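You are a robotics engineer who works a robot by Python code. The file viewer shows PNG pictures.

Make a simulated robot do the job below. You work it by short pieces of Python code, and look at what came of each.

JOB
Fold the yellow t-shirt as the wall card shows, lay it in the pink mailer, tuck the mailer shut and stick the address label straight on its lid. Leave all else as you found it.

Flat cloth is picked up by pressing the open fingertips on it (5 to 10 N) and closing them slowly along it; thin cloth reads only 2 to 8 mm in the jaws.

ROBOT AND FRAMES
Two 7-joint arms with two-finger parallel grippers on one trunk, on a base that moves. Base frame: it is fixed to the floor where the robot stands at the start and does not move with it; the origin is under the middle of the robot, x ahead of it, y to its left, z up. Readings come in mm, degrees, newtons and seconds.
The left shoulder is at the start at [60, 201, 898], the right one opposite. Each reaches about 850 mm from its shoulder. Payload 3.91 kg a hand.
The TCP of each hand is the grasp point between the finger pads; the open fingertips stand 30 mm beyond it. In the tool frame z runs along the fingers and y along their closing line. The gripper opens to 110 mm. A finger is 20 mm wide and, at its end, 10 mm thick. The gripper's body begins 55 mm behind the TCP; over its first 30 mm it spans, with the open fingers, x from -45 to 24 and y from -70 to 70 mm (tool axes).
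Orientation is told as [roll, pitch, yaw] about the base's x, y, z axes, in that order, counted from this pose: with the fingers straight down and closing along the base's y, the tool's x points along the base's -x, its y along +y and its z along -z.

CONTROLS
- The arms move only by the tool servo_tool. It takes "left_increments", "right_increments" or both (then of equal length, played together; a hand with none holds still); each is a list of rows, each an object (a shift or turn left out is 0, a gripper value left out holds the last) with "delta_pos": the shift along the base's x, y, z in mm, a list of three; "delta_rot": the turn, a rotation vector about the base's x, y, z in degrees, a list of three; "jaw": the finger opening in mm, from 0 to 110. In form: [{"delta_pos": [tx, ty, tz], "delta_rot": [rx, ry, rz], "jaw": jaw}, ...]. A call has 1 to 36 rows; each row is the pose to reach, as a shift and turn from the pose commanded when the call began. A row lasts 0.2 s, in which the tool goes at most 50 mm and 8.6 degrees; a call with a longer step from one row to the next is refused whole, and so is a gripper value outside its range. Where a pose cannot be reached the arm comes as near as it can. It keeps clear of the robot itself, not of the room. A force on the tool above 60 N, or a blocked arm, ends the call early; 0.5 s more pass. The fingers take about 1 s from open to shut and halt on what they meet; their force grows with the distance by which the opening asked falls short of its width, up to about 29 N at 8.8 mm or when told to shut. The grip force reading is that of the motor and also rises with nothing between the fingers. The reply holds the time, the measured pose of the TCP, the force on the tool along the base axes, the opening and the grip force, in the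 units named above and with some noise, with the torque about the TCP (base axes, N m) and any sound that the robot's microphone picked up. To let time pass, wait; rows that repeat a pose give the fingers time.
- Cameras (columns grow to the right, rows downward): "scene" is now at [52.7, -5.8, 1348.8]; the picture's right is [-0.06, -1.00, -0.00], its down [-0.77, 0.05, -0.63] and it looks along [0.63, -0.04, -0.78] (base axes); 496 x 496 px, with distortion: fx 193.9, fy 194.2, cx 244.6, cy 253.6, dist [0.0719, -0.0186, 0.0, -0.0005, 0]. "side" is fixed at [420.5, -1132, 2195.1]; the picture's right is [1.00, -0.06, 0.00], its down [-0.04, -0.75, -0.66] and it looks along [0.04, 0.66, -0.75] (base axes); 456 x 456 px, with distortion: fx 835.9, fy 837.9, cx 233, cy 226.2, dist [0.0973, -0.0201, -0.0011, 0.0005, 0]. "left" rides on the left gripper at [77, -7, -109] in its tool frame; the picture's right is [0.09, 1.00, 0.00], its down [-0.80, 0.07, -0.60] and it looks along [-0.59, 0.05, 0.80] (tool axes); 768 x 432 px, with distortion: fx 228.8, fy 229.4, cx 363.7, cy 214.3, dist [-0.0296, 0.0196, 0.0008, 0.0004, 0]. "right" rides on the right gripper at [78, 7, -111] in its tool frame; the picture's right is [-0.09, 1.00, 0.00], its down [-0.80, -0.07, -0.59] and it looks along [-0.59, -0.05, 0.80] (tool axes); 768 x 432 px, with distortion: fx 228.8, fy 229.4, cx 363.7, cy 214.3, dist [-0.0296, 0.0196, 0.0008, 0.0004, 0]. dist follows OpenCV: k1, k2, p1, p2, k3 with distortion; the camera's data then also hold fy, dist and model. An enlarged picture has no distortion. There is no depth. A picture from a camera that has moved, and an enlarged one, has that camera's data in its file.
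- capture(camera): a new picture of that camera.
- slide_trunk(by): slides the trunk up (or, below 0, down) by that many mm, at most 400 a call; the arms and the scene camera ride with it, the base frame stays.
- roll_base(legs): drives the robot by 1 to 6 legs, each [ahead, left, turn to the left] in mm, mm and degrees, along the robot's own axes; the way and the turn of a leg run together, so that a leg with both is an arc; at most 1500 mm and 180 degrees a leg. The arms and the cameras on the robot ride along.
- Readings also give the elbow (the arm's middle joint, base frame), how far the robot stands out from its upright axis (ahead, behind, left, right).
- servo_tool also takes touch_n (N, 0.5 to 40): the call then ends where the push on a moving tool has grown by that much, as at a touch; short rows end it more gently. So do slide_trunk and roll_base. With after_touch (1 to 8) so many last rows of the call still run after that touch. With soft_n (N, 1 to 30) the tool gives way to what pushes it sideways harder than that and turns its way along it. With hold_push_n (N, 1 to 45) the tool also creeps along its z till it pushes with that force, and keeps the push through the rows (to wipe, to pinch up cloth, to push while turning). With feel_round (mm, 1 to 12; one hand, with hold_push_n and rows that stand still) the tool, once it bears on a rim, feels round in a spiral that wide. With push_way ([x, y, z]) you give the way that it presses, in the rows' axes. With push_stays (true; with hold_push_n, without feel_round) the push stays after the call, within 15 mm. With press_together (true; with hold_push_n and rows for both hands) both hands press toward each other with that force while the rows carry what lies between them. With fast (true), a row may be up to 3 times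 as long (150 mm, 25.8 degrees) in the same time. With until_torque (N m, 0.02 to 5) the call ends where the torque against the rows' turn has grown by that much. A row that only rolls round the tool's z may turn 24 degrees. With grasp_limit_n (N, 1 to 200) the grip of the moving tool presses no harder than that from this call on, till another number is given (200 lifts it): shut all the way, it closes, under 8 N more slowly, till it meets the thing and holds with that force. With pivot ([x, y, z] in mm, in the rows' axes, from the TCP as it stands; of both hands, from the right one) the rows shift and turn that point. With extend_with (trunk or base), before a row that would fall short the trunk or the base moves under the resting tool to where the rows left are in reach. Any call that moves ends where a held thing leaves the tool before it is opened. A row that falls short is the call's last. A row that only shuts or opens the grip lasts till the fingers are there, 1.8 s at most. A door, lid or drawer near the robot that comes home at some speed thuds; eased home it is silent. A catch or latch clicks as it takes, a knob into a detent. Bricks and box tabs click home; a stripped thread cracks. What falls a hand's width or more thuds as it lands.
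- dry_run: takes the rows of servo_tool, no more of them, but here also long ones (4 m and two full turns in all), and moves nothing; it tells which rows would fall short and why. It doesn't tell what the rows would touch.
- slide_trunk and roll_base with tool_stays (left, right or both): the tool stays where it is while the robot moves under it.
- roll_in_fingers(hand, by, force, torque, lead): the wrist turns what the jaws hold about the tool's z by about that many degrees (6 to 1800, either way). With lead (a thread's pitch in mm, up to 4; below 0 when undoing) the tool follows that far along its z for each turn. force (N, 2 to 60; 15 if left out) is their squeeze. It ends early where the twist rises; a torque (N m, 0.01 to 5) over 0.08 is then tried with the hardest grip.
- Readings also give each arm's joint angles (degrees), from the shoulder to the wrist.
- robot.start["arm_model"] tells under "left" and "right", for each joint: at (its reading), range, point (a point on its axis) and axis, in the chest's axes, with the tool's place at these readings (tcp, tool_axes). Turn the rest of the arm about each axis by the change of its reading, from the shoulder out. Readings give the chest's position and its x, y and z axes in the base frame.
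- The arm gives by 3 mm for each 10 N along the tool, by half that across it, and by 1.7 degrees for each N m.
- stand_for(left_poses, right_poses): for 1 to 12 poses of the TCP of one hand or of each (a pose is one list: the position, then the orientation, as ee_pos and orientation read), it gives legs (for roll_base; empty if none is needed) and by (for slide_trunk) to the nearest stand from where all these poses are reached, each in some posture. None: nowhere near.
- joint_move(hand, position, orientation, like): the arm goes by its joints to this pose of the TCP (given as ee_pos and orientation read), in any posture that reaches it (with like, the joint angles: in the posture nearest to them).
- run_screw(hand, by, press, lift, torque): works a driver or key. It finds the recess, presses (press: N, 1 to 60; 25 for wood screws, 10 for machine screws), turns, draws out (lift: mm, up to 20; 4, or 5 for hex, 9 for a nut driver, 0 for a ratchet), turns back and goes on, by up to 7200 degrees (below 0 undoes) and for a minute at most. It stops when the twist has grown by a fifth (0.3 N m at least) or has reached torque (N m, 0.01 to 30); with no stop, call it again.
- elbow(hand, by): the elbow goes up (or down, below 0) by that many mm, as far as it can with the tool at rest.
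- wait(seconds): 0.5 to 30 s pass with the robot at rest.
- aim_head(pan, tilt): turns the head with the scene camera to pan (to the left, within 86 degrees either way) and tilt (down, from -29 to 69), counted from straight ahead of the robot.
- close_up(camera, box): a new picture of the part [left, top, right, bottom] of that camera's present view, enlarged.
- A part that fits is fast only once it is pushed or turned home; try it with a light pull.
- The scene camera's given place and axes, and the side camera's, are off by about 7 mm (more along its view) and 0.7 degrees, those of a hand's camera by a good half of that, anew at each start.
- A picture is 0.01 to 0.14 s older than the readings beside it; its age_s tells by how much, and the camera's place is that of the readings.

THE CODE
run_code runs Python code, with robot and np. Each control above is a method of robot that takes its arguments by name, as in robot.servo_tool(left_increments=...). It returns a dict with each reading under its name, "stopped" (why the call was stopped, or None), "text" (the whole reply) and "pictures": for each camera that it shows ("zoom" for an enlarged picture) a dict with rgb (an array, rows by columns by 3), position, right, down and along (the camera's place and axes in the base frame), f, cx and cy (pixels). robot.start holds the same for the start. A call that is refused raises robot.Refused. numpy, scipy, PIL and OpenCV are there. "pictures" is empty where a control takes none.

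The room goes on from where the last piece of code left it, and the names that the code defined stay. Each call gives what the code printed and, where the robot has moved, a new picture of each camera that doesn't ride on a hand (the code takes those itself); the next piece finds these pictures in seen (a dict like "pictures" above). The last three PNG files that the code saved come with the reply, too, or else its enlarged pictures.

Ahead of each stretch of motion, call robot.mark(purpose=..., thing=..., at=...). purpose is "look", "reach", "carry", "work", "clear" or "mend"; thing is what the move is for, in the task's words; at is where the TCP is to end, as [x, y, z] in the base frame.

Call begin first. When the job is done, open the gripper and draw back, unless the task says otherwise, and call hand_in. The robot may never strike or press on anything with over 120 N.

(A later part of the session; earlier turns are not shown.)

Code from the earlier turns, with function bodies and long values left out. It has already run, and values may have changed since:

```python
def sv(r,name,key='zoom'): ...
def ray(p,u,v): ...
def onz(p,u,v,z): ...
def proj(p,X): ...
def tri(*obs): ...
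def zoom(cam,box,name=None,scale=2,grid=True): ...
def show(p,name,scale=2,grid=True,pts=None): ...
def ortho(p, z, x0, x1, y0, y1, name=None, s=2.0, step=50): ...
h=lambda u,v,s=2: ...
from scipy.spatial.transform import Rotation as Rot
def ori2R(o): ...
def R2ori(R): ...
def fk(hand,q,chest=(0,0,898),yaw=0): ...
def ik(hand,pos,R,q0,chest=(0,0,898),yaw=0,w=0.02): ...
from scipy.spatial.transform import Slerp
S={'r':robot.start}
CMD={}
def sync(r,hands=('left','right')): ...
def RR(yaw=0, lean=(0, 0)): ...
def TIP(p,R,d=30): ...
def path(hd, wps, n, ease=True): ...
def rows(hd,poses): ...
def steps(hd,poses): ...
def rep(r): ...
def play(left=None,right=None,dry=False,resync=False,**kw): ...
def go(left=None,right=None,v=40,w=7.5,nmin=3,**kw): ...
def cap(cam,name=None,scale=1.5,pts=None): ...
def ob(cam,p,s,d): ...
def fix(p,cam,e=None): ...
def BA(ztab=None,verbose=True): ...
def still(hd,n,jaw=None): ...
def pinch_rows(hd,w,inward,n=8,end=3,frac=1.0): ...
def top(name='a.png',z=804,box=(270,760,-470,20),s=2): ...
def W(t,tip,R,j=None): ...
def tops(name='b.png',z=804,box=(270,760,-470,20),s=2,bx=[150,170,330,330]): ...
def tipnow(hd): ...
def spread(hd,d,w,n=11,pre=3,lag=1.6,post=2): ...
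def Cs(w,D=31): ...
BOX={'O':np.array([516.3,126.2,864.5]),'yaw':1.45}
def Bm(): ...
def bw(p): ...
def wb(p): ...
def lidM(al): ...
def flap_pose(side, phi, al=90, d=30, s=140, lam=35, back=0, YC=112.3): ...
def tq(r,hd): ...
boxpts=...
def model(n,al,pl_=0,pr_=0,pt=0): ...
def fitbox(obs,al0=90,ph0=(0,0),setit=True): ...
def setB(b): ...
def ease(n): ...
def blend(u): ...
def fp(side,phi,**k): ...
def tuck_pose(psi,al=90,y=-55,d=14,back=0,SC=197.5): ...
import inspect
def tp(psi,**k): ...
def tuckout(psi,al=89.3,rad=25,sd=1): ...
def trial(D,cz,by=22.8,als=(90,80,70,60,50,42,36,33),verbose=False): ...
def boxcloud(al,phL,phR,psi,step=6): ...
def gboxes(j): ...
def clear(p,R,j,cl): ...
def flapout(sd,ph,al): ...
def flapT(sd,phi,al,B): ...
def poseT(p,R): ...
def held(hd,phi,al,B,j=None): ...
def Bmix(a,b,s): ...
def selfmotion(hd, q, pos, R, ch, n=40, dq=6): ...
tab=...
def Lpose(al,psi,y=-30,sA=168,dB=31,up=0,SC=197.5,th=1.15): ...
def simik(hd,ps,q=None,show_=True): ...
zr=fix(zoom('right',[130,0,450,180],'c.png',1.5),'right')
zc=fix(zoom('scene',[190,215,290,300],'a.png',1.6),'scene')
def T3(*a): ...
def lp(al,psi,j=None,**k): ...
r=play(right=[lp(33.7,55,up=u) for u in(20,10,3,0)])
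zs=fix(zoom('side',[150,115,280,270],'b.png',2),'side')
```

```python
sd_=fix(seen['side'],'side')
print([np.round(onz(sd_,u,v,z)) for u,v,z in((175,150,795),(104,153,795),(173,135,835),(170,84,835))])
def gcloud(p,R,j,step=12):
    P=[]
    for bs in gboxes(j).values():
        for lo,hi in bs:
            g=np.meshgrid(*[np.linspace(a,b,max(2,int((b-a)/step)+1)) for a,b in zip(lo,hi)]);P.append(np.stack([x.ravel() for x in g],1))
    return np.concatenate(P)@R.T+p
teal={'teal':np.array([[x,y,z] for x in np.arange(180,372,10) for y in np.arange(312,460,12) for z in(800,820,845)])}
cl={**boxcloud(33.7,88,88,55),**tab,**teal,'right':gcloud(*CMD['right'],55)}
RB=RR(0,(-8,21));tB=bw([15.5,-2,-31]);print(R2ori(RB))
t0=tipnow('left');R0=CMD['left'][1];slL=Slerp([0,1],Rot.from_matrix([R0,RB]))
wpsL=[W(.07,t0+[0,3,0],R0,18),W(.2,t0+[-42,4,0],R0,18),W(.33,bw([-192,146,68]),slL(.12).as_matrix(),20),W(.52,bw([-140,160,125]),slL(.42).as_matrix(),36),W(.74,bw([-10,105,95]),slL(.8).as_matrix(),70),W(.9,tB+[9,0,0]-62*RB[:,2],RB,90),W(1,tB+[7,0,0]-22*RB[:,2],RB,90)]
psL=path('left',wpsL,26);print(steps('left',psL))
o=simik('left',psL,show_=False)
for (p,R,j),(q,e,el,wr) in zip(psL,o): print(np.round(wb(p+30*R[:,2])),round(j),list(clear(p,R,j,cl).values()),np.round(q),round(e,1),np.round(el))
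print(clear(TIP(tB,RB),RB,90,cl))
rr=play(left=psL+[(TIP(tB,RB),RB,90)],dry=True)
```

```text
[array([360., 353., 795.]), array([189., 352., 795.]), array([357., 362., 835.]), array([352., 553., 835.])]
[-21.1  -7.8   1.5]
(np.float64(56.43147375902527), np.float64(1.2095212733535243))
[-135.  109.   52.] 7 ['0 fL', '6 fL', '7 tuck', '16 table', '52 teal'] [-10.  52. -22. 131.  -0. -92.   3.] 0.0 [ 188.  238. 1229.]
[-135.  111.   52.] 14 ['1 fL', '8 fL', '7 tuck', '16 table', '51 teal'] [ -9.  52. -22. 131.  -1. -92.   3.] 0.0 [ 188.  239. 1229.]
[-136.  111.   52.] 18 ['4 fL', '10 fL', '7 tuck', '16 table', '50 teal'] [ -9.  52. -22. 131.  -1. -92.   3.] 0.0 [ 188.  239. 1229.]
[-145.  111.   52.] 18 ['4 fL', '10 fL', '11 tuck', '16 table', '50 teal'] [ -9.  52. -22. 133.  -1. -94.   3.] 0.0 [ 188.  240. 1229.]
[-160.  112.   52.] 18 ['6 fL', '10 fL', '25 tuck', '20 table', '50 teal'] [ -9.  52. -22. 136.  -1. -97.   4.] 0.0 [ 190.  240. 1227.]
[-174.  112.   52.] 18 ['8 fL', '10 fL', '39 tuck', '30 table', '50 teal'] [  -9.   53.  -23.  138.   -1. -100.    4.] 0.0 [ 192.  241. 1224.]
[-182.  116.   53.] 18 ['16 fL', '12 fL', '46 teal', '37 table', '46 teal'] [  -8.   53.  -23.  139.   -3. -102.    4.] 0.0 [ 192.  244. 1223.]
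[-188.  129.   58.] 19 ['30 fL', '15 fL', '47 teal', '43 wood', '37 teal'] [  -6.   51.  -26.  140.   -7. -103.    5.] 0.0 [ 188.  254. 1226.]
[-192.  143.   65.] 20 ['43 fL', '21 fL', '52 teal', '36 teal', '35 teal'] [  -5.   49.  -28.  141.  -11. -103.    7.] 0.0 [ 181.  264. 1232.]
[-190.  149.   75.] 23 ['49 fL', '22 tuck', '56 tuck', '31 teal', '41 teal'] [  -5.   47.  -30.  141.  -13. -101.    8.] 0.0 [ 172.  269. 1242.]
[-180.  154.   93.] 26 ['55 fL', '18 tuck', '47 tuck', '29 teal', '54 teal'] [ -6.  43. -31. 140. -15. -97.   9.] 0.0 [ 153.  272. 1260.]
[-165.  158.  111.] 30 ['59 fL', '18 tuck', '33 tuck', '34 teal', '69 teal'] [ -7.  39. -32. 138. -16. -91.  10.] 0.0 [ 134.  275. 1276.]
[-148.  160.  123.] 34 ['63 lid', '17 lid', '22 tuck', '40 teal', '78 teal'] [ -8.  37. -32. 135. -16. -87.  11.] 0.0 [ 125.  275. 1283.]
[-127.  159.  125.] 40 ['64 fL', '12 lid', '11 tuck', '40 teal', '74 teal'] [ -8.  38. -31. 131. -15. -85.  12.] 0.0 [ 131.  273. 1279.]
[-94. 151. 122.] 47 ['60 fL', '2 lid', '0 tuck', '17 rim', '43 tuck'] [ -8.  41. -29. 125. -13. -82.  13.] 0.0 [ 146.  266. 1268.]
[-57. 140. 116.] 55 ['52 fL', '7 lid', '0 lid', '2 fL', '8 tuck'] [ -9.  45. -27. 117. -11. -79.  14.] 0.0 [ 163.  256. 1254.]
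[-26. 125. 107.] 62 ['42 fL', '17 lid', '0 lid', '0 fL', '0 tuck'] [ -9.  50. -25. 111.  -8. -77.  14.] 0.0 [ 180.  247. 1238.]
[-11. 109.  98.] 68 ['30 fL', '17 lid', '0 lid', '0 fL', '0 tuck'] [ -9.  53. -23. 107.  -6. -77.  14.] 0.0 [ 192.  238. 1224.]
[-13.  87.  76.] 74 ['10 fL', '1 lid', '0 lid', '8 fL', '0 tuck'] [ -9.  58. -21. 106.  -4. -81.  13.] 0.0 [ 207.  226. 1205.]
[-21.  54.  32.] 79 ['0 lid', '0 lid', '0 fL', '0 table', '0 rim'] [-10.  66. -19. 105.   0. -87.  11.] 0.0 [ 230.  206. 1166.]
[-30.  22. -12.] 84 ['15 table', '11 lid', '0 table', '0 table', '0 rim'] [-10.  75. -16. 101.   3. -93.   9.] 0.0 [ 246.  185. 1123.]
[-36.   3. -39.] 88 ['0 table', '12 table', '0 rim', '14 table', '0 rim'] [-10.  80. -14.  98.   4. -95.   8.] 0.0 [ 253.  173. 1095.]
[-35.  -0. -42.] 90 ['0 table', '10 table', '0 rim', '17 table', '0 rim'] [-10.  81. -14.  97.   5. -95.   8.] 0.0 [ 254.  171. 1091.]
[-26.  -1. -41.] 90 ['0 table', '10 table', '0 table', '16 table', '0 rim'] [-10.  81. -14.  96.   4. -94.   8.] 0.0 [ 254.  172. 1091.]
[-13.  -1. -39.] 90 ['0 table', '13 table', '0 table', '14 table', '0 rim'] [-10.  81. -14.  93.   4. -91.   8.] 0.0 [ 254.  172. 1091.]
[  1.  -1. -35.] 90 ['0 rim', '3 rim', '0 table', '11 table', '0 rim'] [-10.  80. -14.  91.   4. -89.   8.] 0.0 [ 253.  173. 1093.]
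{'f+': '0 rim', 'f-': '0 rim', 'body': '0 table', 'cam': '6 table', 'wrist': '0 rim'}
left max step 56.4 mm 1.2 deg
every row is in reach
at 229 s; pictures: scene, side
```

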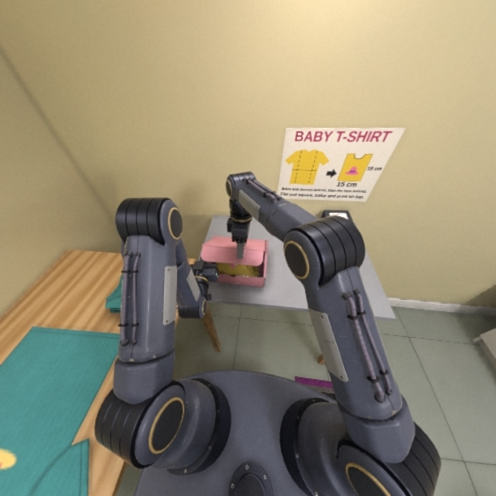

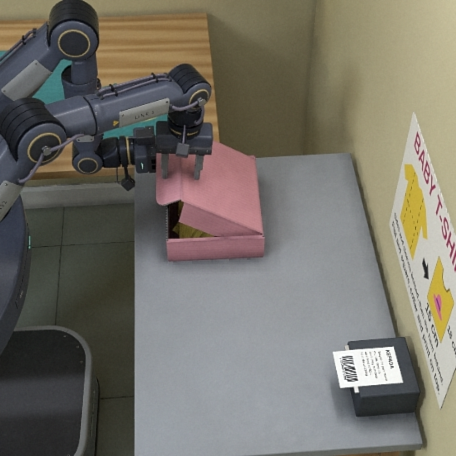

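```python
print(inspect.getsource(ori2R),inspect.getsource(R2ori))
R0=np.diag([-1.,1,-1])
print(R2ori(CMD['right'][1]),S['r']['right_orientation'],R2ori(CMD['left'][1]),S['r']['left_orientation'])
teal={'teal':np.array([[x,y,z] for x in np.arange(180,372,10) for y in np.arange(345,500,12) for z in(800,820,845)])}
cl={**boxcloud(33.7,88,88,55),**tab,**teal,'right':gcloud(*CMD['right'],55)}
RB=RR(0,(-8,21));tB=bw([15.5,-2,-31]);print(R2ori(RB),RB[:,2])
t0=tipnow('left');Rs=CMD['left'][1];slL=Slerp([0,1],Rot.from_matrix([Rs,RB]))
wpsL=[W(.07,t0+[0,3,0],Rs,18),W(.19,t0+[-42,4,0],Rs,18),W(.31,bw([-192,146,68]),slL(.12).as_matrix(),20),W(.5,bw([-135,160,122]),slL(.45).as_matrix(),36),W(.72,bw([-5,105,85]),slL(.85).as_matrix(),70),W(.88,tB+[9,0,0]-62*RB[:,2],RB,90),W(1,tB+[7,0,0]-22*RB[:,2],RB,90)]
psL=path('left',wpsL,24);print(steps('left',psL))
o=simik('left',psL,show_=False)
for (p,R,j),(q,e,el,wr) in zip(psL,o): print(np.round(wb(p+30*R[:,2])),round(j),list(clear(p,R,j,cl).values()),np.round(q),round(e,1),np.round(el))
print(clear(TIP(tB,RB),RB,90,cl))
rr=play(left=psL+[(TIP(tB,RB),RB,90)],dry=True)
```

```text
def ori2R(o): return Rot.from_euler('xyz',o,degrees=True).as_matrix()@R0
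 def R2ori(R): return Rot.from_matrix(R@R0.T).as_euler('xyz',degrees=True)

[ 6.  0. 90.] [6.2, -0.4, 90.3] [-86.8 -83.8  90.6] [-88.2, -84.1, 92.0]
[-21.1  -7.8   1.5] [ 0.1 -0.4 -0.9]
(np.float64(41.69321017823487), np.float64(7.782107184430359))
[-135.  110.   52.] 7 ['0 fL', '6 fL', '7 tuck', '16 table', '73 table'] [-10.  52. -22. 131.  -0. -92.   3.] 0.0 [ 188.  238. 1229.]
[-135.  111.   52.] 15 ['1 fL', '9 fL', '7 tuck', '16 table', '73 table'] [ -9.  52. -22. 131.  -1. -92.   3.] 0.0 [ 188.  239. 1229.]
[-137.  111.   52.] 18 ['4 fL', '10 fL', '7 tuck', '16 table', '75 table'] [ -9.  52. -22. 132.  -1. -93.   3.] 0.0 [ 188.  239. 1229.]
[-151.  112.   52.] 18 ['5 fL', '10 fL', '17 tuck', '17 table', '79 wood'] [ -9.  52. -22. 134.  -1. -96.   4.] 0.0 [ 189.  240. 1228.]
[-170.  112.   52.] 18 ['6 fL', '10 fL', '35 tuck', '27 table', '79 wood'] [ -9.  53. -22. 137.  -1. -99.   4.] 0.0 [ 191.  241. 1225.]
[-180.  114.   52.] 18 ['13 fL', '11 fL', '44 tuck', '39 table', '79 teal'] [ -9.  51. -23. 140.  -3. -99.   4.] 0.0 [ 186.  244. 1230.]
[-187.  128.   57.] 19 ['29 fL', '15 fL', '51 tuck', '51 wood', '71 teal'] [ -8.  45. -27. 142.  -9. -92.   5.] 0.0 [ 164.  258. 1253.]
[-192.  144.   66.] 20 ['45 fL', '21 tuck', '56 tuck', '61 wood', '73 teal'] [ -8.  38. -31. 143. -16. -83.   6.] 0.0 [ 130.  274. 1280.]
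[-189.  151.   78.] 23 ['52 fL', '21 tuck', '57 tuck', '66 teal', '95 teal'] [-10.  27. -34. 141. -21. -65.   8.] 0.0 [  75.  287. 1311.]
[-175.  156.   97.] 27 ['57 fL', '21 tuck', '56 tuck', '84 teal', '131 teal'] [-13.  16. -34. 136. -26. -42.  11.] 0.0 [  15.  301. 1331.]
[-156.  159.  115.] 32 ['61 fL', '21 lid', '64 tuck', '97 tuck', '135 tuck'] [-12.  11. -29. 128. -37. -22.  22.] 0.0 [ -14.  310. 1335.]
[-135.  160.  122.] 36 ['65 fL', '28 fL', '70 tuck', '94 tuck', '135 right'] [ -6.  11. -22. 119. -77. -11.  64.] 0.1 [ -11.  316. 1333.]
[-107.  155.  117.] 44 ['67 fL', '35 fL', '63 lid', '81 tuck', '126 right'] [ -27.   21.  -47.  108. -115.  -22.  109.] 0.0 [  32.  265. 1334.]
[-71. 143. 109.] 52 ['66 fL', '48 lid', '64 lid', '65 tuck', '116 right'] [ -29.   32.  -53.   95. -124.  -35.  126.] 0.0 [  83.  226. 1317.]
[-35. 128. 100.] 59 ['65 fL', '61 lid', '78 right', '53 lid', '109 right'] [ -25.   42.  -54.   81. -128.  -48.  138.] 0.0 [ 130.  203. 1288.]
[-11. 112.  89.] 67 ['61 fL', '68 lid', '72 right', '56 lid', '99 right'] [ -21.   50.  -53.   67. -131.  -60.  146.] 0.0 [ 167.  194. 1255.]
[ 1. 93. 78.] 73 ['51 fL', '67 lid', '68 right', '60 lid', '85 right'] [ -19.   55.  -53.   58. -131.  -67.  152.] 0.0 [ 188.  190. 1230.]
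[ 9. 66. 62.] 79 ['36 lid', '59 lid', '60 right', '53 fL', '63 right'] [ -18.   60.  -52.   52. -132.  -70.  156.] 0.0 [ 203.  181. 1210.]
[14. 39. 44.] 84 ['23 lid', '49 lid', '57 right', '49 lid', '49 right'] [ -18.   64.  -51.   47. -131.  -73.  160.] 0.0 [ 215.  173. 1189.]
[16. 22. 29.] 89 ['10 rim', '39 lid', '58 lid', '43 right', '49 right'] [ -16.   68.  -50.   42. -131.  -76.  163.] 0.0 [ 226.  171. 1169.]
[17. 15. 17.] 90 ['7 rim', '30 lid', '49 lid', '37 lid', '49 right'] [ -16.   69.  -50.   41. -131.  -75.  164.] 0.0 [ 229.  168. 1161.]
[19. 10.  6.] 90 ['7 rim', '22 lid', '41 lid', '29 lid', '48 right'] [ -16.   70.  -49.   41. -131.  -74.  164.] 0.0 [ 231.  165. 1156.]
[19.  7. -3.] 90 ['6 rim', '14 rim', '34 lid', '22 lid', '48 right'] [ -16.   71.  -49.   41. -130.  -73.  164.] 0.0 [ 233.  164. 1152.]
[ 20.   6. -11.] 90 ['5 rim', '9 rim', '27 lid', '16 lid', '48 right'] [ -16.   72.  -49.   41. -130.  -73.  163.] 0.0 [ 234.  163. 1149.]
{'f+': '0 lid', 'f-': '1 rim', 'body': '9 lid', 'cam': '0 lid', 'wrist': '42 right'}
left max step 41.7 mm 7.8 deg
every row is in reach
at 229 s; pictures: scene, side
```

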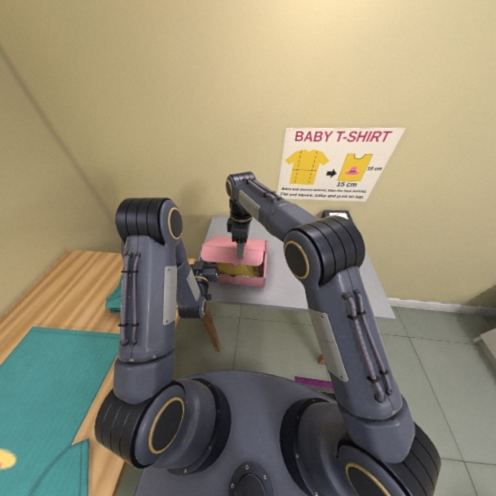

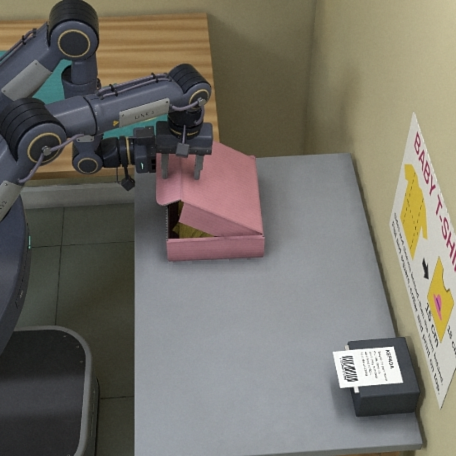

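```python
RB=RR(0,(-2,14));tB=bw([13.0,-2,-26]);print(clear(TIP(tB,RB),RB,86,cl))
def mk(y1,y2,r1,r2):
    Ra=Rot.from_rotvec([0,np.radians(9),0]).as_matrix()@Rs
    Rb=ori2R([r1,-48,y1]);Rc=ori2R([r2,-16,y2])
    return [W(.06,t0+[0,3,0],Rs,18),W(.18,t0+[-42,4,0],Rs,18),W(.29,bw([-192,146,66]),Ra,20),W(.51,bw([-135,160,122]),Rb,36),W(.73,bw([-5,105,80]),Rc,70),W(.89,tB+[9,0,0]-58*RB[:,2],RB,86),W(1,tB+[7,0,0]-16*RB[:,2],RB,86)]
res=[]
for y1 in(0,8,16):
  for r1 in(0,8):
    for y2,r2 in((0,-8),(8,0)):
        ps=path('left',mk(y1,y2,r1,r2),25);o=simik('left',ps,show_=False)
        Q=np.array([a[0] for a in o]);print(y1,r1,y2,r2,np.round(o[-1][0]),np.round(o[-1][2]),'maxdq',np.round(np.abs(np.diff(Q,axis=0)).max()),'err %.1f'%max(a[1] for a in o),np.round(steps('left',ps),1))
```

```text
{'f+': '1 rim', 'f-': '1 rim', 'body': '27 lid', 'cam': '20 lid', 'wrist': '50 right'}
0 0 0 -8 [ -8.  74. -21.  26.  14.  80.  -0.] [ 246.  197. 1124.] maxdq 22.0 err 0.0 [40.4  7.5]
0 0 8 0 [ -9.  74. -23.  26.  16.  80.  -1.] [ 246.  194. 1124.] maxdq 22.0 err 0.0 [40.8  7.5]
0 8 0 -8 [-12.  76. -40.  26.  33.  82.  -4.] [ 246.  173. 1121.] maxdq 21.0 err 0.0 [40.1  7.9]
0 8 8 0 [-12.  76. -42.  26.  35.  82.  -5.] [ 246.  171. 1120.] maxdq 21.0 err 0.0 [40.4  7.6]
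8 0 0 -8 [-11.  75. -37.  26.  30.  81.  -4.] [ 246.  177. 1122.] maxdq 21.0 err 0.0 [40.1  7.8]
8 0 8 0 [-12.  76. -39.  26.  32.  82.  -4.] [ 246.  175. 1121.] maxdq 21.0 err 0.0 [40.5  7.4]
8 8 0 -8 [-13.  77. -49.  26.  42.  83.  -6.] [ 246.  163. 1116.] maxdq 26.0 err 0.0 [39.7  8.5]
8 8 8 0 [-14.  77. -52.  26.  44.  83.  -6.] [ 246.  160. 1115.] maxdq 26.0 err 0.0 [40.   7.8]
16 0 0 -8 [-13.  77. -47.  26.  40.  83.  -6.] [ 246.  165. 1117.] maxdq 26.0 err 0.0 [39.8  8.5]
16 0 8 0 [-13.  77. -49.  26.  42.  83.  -6.] [ 246.  163. 1116.] maxdq 26.0 err 0.0 [40.1  7.6]
16 8 0 -8 [   2.   75.   31.   26.  144.  -82. -169.] [ 251.  252. 1099.] maxdq 36.0 err 0.0 [39.1  9.4]
16 8 8 0 [   2.   75.   31.   26.  144.  -82. -169.] [ 251.  252. 1099.] maxdq 36.0 err 0.0 [39.4  8.5]
at 229 s; pictures: none, as the robot has not moved
```

```python
RB=RR(0,(-3,16));tB=bw([13.4,22,-28]);print(clear(TIP(tB,RB),RB,98,cl))
def mk(y1,y2,r1,r2):
    Ra=Rot.from_rotvec([0,np.radians(9),0]).as_matrix()@Rs
    Rb=ori2R([r1,-48,y1]);Rc=ori2R([r2,-16,y2])
    return [W(.12,t0+[-42,4,0],Rs,18),W(.24,bw([-192,146,66]),Ra,20),W(.48,bw([-135,160,122]),Rb,40),W(.72,bw([-5,115,80]),Rc,80),W(.89,tB+[9,0,0]-58*RB[:,2],RB,98),W(1,tB+[7,0,0]-14*RB[:,2],RB,98)]
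wpsL=mk(-4,-2,-3,-10)
ps=path('left',wpsL,23);o=simik('left',ps,show_=False);print(steps('left',ps))
for (p,R,j),(q,e,el,wr) in zip(ps,o): print(np.round(wb(p+30*R[:,2])),round(j),list(clear(p,R,j,cl).values()),np.round(q),round(e,1),np.round(el),np.round(wr))
rr=play(left=ps+[(TIP(tB,RB),RB,98)],dry=True)
```

```text
{'f+': '0 rim', 'f-': '1 rim', 'body': '21 lid', 'cam': '15 lid', 'wrist': '59 right'}
(np.float64(40.68172101502286), np.float64(7.79126424104399))
[-147.  108.   52.] 5 ['0 fL', '7 fL', '14 tuck', '16 table', '79 table'] [-10.  52. -22. 134.  -0. -95.   3.] 0.0 [ 189.  238. 1228.] [162. 220. 918.]
[-160.  109.   52.] 9 ['0 fL', '8 fL', '25 tuck', '20 table', '80 wood'] [ -9.  52. -22. 136.  -1. -97.   3.] 0.0 [ 190.  239. 1227.] [150. 221. 918.]
[-171.  111.   52.] 14 ['4 fL', '9 fL', '36 tuck', '28 table', '79 wood'] [  -9.   53.  -22.  138.   -1. -100.    4.] 0.0 [ 191.  240. 1225.] [138. 222. 918.]
[-179.  114.   52.] 18 ['12 fL', '11 fL', '43 tuck', '37 table', '79 teal'] [  -9.   52.  -23.  139.   -2. -100.    4.] 0.0 [ 189.  242. 1228.] [130. 225. 922.]
[-186.  126.   55.] 19 ['27 fL', '14 fL', '48 tuck', '51 wood', '74 teal'] [ -9.  47. -26. 141.  -5. -94.   4.] 0.0 [ 171.  252. 1246.] [124. 238. 938.]
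[-191.  142.   63.] 20 ['43 fL', '20 tuck', '52 tuck', '56 wood', '73 teal'] [ -9.  41. -29. 143.  -9. -87.   4.] 0.0 [ 144.  265. 1270.] [120. 254. 959.]
[-191.  149.   71.] 22 ['50 fL', '20 tuck', '54 tuck', '65 teal', '88 teal'] [-11.  32. -32. 143. -14. -73.   3.] 0.0 [ 101.  276. 1299.] [124. 266. 988.]
[-184.  153.   85.] 26 ['56 fL', '19 tuck', '54 tuck', '72 teal', '117 teal'] [-14.  21. -34. 140. -18. -52.   2.] 0.0 [  42.  290. 1325.] [ 139.  280. 1029.]
[-171.  157.  102.] 31 ['61 fL', '20 lid', '56 tuck', '95 teal', '135 right'] [-16.  13. -34. 134. -22. -31.   2.] 0.0 [  -4.  302. 1335.] [ 163.  293. 1072.]
[-155.  160.  117.] 35 ['65 fL', '20 lid', '63 tuck', '102 tuck', '126 right'] [-12.   9. -26. 125. -33. -12.  11.] 0.0 [ -22.  312. 1336.] [ 194.  303. 1112.]
[-137.  160.  122.] 39 ['70 fL', '24 fL', '70 tuck', '103 tuck', '118 right'] [ 18.  10.   9. 116. -17.   5.  -7.] 0.0 [ -19.  340. 1325.] [ 231.  311. 1141.]
[-114.  157.  118.] 48 ['74 fL', '28 fL', '65 lid', '95 tuck', '115 right'] [ 16.  15.   9. 106. -18.  17.  -6.] 0.0 [   9.  342. 1317.] [ 275.  312. 1157.]
[-80. 149. 110.] 57 ['75 fL', '38 fL', '61 lid', '79 tuck', '111 right'] [ 12.  23.   8.  94. -18.  29.  -4.] 0.0 [  53.  342. 1302.] [ 332.  309. 1166.]
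[-45. 138.  99.] 65 ['75 fL', '50 lid', '78 right', '64 lid', '103 right'] [ 10.  32.   8.  80. -17.  42.  -3.] 0.0 [ 101.  335. 1278.] [ 392.  301. 1170.]
[-17. 125.  88.] 74 ['72 fL', '58 lid', '72 right', '62 lid', '94 right'] [  7.  41.   8.  65. -17.  54.  -2.] 0.0 [ 145.  322. 1249.] [ 446.  292. 1169.]
[ -2. 111.  77.] 81 ['64 fL', '60 lid', '72 right', '71 lid', '85 right'] [  6.  48.   8.  53. -16.  65.  -2.] 0.0 [ 177.  308. 1221.] [ 483.  283. 1165.]
[ 8. 89. 65.] 86 ['49 fL', '57 lid', '68 right', '73 fL', '70 right'] [  4.  54.   8.  45. -15.  70.  -0.] 0.0 [ 200.  293. 1197.] [ 508.  266. 1154.]
[16. 64. 50.] 91 ['35 fL', '52 lid', '69 right', '62 right', '62 right'] [  2.  60.   8.  37. -14.  75.   2.] 0.0 [ 219.  276. 1172.] [ 528.  247. 1141.]
[19. 44. 36.] 96 ['22 rim', '44 lid', '78 right', '49 right', '63 right'] [  1.  66.   9.  30. -13.  80.   3.] 0.0 [ 234.  260. 1147.] [ 544.  233. 1126.]
[19. 35. 22.] 98 ['11 rim', '35 lid', '66 fL', '45 right', '66 right'] [  1.  69.   9.  26. -13.  82.   3.] 0.0 [ 241.  253. 1132.] [ 551.  227. 1112.]
[20. 30.  9.] 98 ['9 rim', '24 lid', '55 fL', '44 right', '65 right'] [  1.  70.   9.  28. -13.  80.   4.] 0.0 [ 242.  252. 1128.] [ 551.  222. 1099.]
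[20. 27. -3.] 98 ['8 rim', '13 rim', '45 fL', '39 lid', '64 right'] [  1.  70.   9.  29. -13.  79.   4.] 0.0 [ 243.  252. 1125.] [ 551.  219. 1087.]
[ 20.  26. -15.] 98 ['7 rim', '8 rim', '35 fL', '29 lid', '65 right'] [  1.  71.   9.  30. -13.  77.   4.] 0.0 [ 245.  253. 1121.] [ 551.  218. 1076.]
left max step 40.7 mm 7.8 deg
every row is in reach
at 229 s; pictures: scene, side
```

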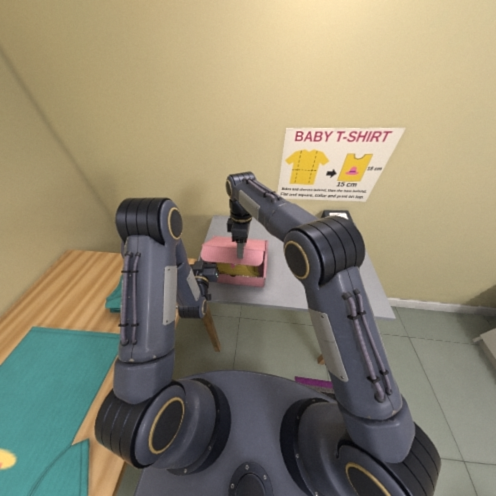

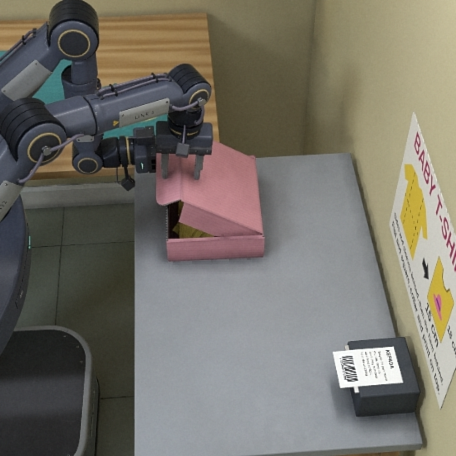

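```python
robot.mark(purpose='clear',thing="mailer's left side flap",at=[float(x) for x in TIP(bw([-192,146,66]),Rs)])
p0,Rs=CMD['left']
r=play(left=[(p0+[0,1,0],Rs,8),(p0+[0,3,0],Rs,19)]);tq(r,'left');tq(r,'right')
z=zoom('left',[280,120,440,280],'c.png',1.2)
zs=fix(zoom('side',[150,115,280,270]),'side');show(zs,'b.png',2,pts=np.r_[tuckout(55,al=33.7,sd=-1),boxpts()])
```

```text
t 230.0 stopped: None
  left ee_pos=[378.6, 237.5, 918.7] orientation=[-87.5, -84.1, 91.3] contact_force=[-0.2, -0.5, 0.1] finger_gap=18.7 grasp_force=0.1 elbow=[185.0, 239.0, 1232.0]
  right ee_pos=[380.0, 97.4, 992.5] orientation=[6.3, -0.4, 90.4] contact_force=[1.0, -0.6, 1.3] finger_gap=55.4 grasp_force=0.5 elbow=[137.0, -66.0, 1246.0]
  | left joints allow a turn about the tool's z of: [90.0, -290.0]
   torque [0.01, 0.0, 0.08]
   torque [0.05, 0.05, -0.03]
at 230 s; pictures: scene, side, c.png, b.png
```

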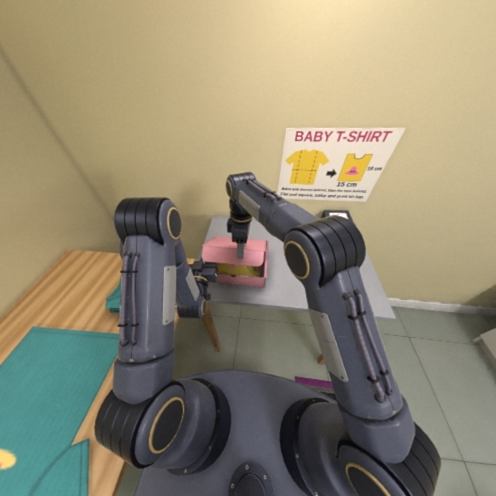

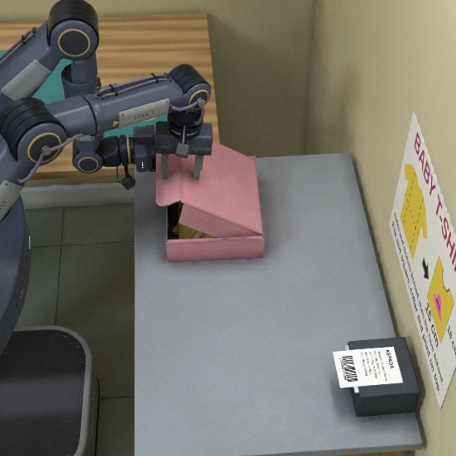

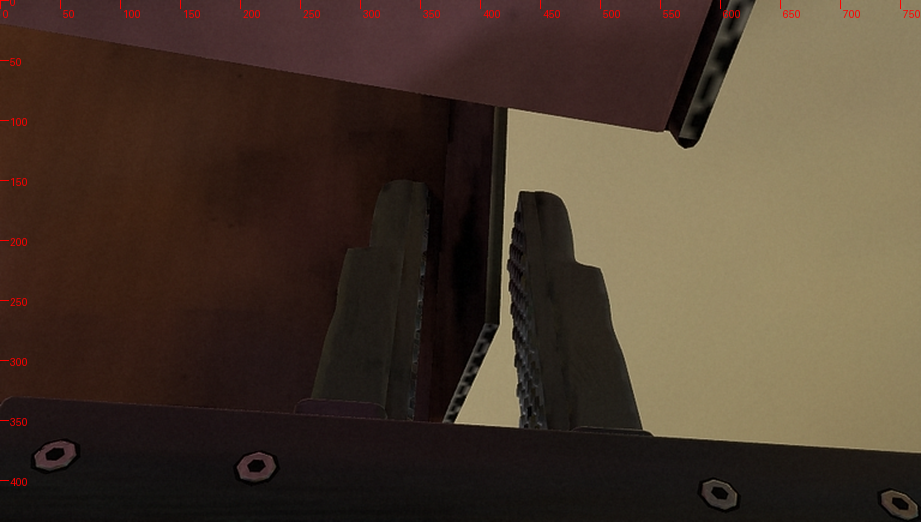

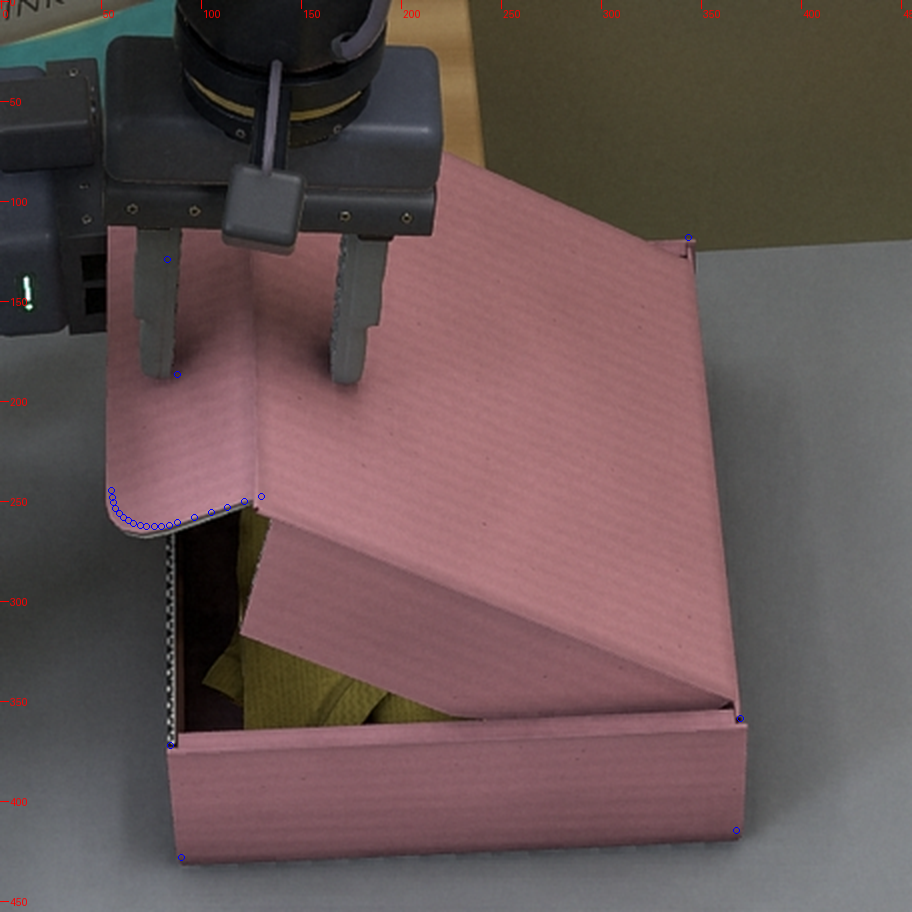

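```python
BOX['O']=np.array([543.5,125.0,864.5])
t0=tipnow('left');Rs=CMD['left'][1];tB=bw([13.6,24,-28])
wpsL=mk(-4,-2,-3,-10);wpsL[0]=W(.12,t0+[-42,2,0],Rs,19)
ps=path('left',wpsL,23)+[(TIP(tB+[3,0,0]-4*RB[:,2],RB),RB,98)]
robot.mark(purpose='reach',thing="mailer's back wall",at=[float(x) for x in TIP(tB,RB)])
r=play(left=ps);print(r['left_joint angles'],r['chest position'])
zs=fix(zoom('side',[150,115,290,270]),'side');show(zs,'b.png',2,pts=np.r_[tuckout(55,al=33.7,sd=-1),boxpts()])
pl=fix(cap('left'),'left');show(pl,'a.png',1.5,pts=np.array([bw([1,y,0]) for y in range(-120,121,20)]))
```

```text
t 235.9 stopped: None
  left ee_pos=[558.0, 159.2, 870.6] orientation=[-15.7, -3.1, 0.1] contact_force=[-0.1, 0.2, 0.3] finger_gap=98.7 grasp_force=0.0 elbow=[241.0, 260.0, 1126.0]
  right ee_pos=[380.1, 97.4, 992.5] orientation=[6.3, -0.4, 90.4] contact_force=[1.3, -0.3, 1.2] finger_gap=55.4 grasp_force=0.1 elbow=[137.0, -67.0, 1247.0]
  | left joints allow a turn about the tool's z of: [180.0, -180.0]
[2.5, 69.2, 12.4, 34.1, -16.7, 74.5, 4.9] [-132.6, 6.5, 1017.9]
at 236 s; pictures: scene, side, b.png, a.png
```

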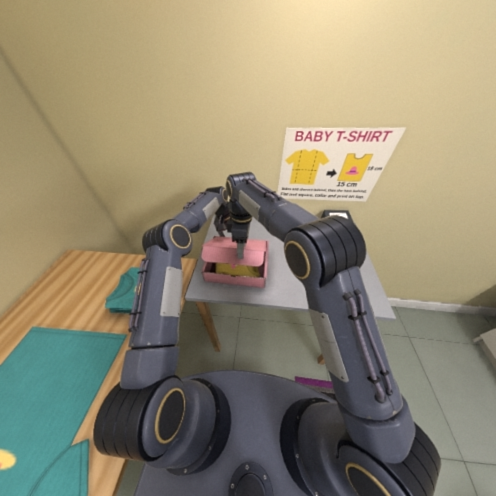

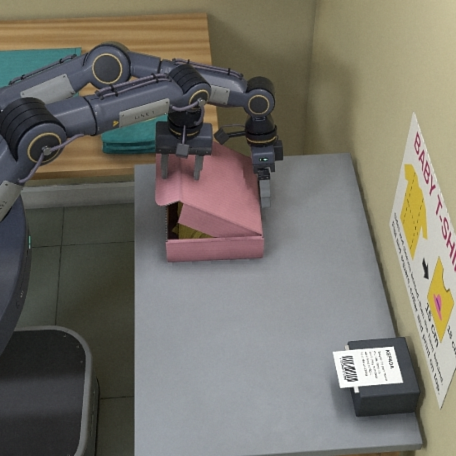

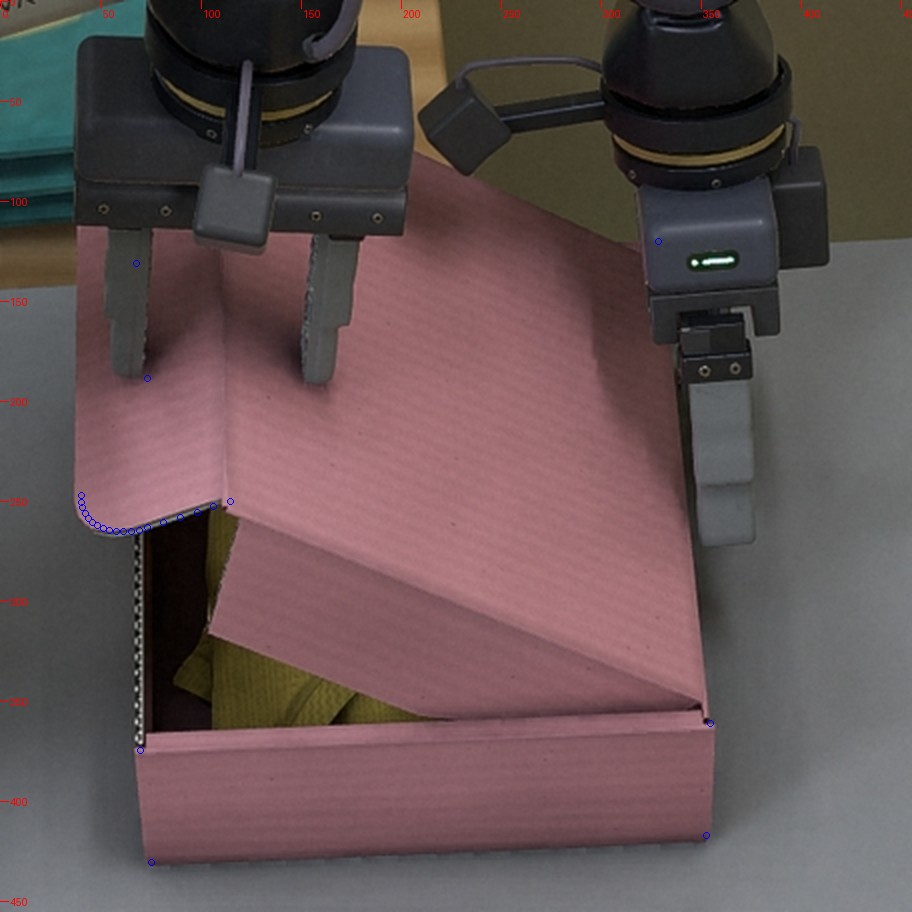

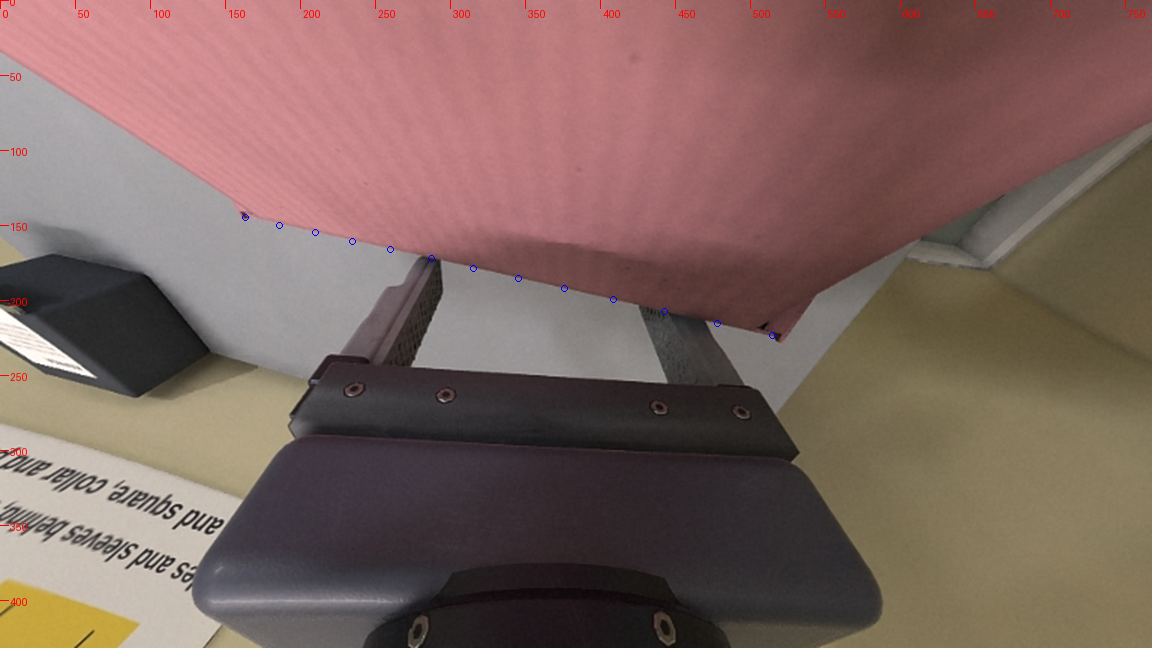

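```python
BOX['O']=np.array([543.0,125.3,864.5])
seq=[(32.5,59,None),(31,66,51.5),(29.5,74,None),(28,82,46.5),(26.5,90,43.2),(25,97,None),(23.5,103,38.5),(22.2,107,35),(21.5,109,35)]
Rr=[];jl=55.4
for a,p_,j in seq:
    P,R,jj=lp(a,p_,y=-28);jl=j or jl;Rr.append((P,R,jl));print(a,p_,round(jj,1),jl,np.round(R2ori(R),1),np.round(wb(P+30*R[:,2]),1))
pB=CMD['left'][0]+np.array([-3.8,0,0])+6*RB[:,2]
Rr=still('right',2,55.4)+Rr
L=[((pB+CMD['left'][0])/2,RB,None)]+[(pB,RB,None)]*(len(Rr)-1)
rr=play(L,Rr,dry=True)
if 'every row' in rr['text']:
    robot.mark(purpose='work',thing="mailer's lid and tuck flap",at=[float(x) for x in Rr[-1][0]])
    r=play(L,Rr);tq(r,'left');tq(r,'right')
    zs=fix(zoom('side',[150,150,280,270]),'side');show(zs,'b.png',2,pts=np.r_[tuckout(109,al=21.5,sd=-1),boxpts()])
    pr=fix(cap('right'),'right');show(pr,'c.png',1.5,pts=np.r_[tuckout(109,al=21.5,sd=-1),boxpts()])
```

```text
32.5 59 54.7 55.4 [ 2.7  0.  90. ] [-168.4  -28.    92.5]
31 66 52.8 51.5 [-2.3  0.  90. ] [-169.8  -28.    86.5]
29.5 74 50.5 51.5 [-7.8  0.  90. ] [-170.7  -28.    80.3]
28 82 47.9 46.5 [-13.4   0.   90. ] [-171.1  -28.    74.3]
26.5 90 45.1 43.2 [-18.9   0.   90. ] [-171.2  -28.    68.7]
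25 97 42.5 43.2 [-24.   0.  90.] [-171.2  -28.    63.4]
23.5 103 40.1 38.5 [-28.6   0.   90. ] [-171.2  -28.    58.5]
22.2 107 38.4 35 [-31.9   0.   90. ] [-171.4  -28.    54.4]
21.5 109 37.6 35 [-33.6   0.   90. ] [-171.5  -28.    52.2]
left max step 3.5 mm 0.0 deg
right max step 7.4 mm 5.6 deg
every row is in reach
!! off right 3.1
t 238.5 stopped: None
  left ee_pos=[555.3, 158.0, 865.5] orientation=[-15.7, -3.2, 0.4] contact_force=[4.0, 0.8, 0.7] finger_gap=98.7 grasp_force=0.1 elbow=[240.0, 262.0, 1127.0]
  right ee_pos=[352.8, 97.3, 944.1] orientation=[-32.7, 0.0, 90.9] contact_force=[-5.0, -0.2, 3.4] finger_gap=35.1 grasp_force=1.8 elbow=[15.0, -26.9, 1297.0]
  | left joints allow a turn about the tool's z of: [180.0, -180.0]
  | right joints allow a turn about the tool's z of: [260.0, -170.0]
   torque [0.0, 0.0, 0.1]
   torque [-0.07, 0.25, -0.04]
at 238 s; pictures: scene, side, b.png, c.png
```

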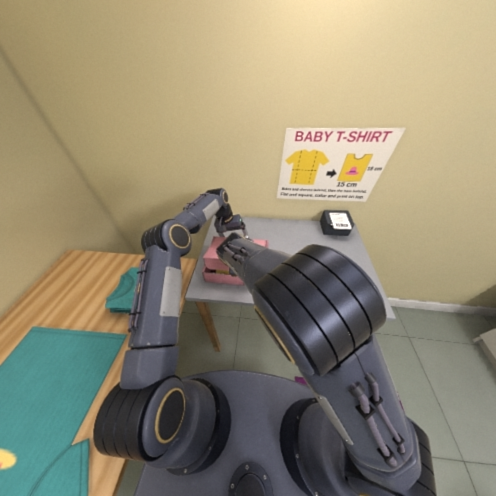

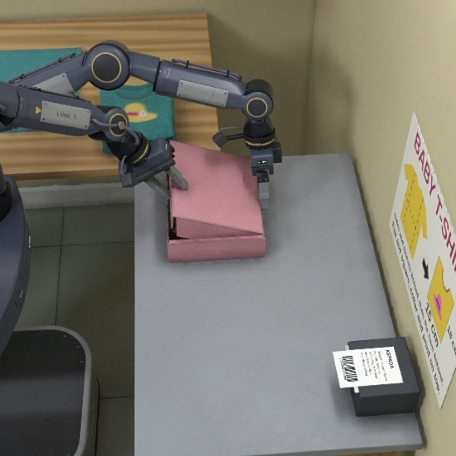

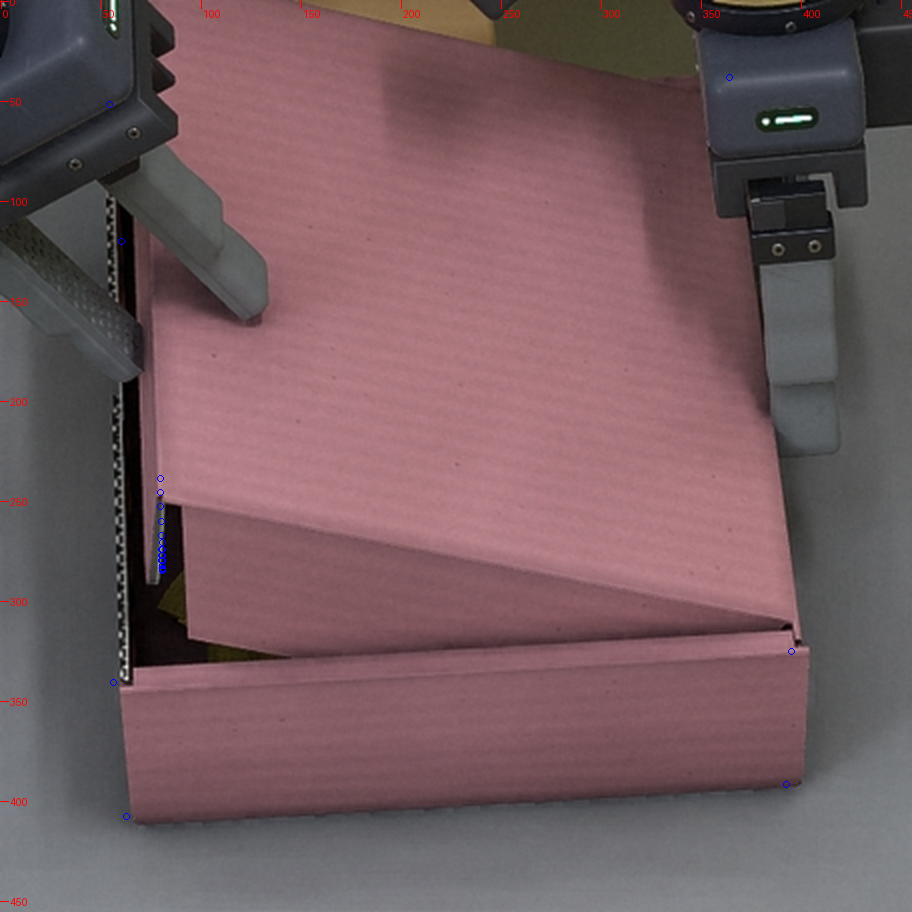

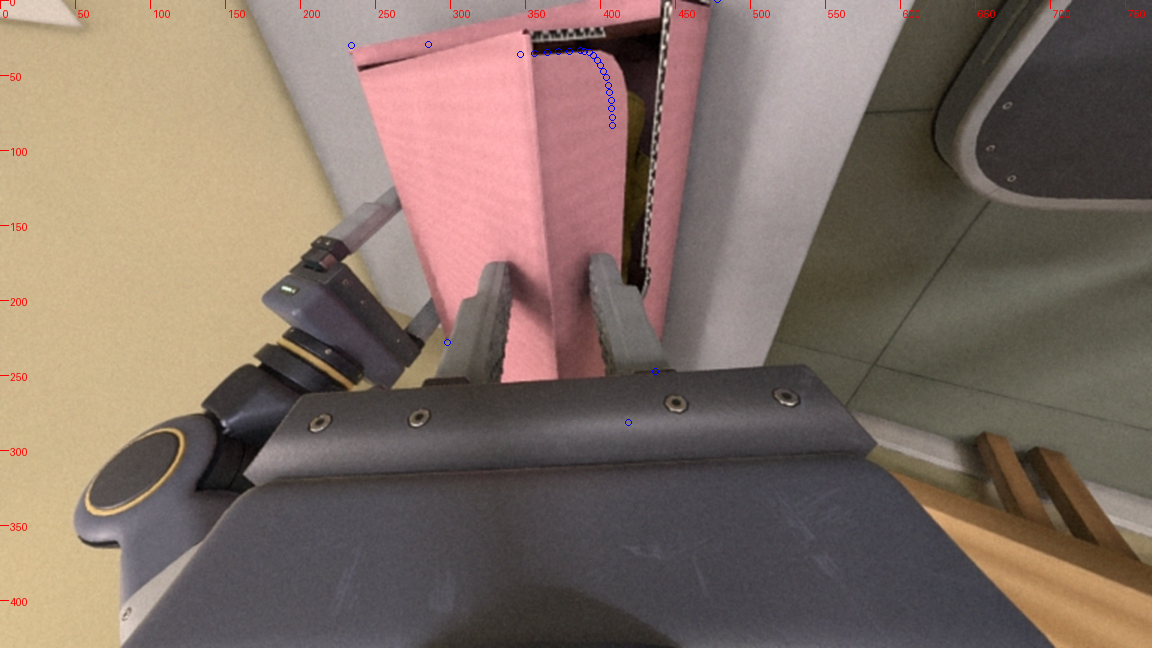

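```python
Rr=[]
for a,p_ in((20,109),(18,108.5),(16,107.5),(14,106),(12.8,104.5)):
    P,R,jj=lp(a,p_,y=-28);Rr.append((P,R,None));print(a,p_,round(jj,1),np.round(R2ori(R),1),np.round(wb(P+30*R[:,2]),1),np.round(wb(P+30*R[:,2]+27.5*R[:,1]),1))
r=play(right=Rr);tq(r,'left');tq(r,'right')
zs=fix(zoom('side',[150,150,280,270]),'side');show(zs,'b.png',2,pts=np.r_[tuckout(104.5,al=12.8,sd=-1),boxpts()])
pr=fix(cap('right'),'right');show(pr,'c.png',1.5)
zc=zoom('scene',[190,225,290,300],'a.png',1.6)
```

```text
20 109 37.6 [-35.1   0.   90. ] [-172.8  -28.    47.7] [-195.3  -28.    31.9]
18 108.5 37.8 [-36.9   0.   90. ] [-174.5  -28.    41.7] [-196.5  -28.    25.2]
16 107.5 38.2 [-38.4   0.   90. ] [-176.2  -28.    35.6] [-197.7  -28.    18.5]
14 106 38.9 [-39.6   0.   90. ] [-177.7  -28.    29.4] [-198.9  -28.    11.9]
12.8 104.5 39.5 [-40.   0.  90.] [-178.7  -28.    25.6] [-199.7  -28.     8. ]
t 240.0 stopped: None
  left ee_pos=[555.4, 158.1, 865.3] orientation=[-15.7, -3.2, 0.4] contact_force=[3.9, 0.8, 0.6] finger_gap=98.7 grasp_force=0.0 elbow=[240.0, 262.0, 1127.0]
  right ee_pos=[343.4, 97.4, 914.6] orientation=[-39.6, -0.1, 90.6] contact_force=[-3.0, 0.3, 2.3] finger_gap=36.3 grasp_force=4.2 elbow=[-13.0, 15.0, 1276.0]
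  | right joints allow a turn about the tool's z of: [270.0, -180.0]
   torque [0.0, 0.02, 0.13]
   torque [-0.09, 0.1, -0.04]
at 240 s; pictures: scene, side, b.png, c.png, a.png
```

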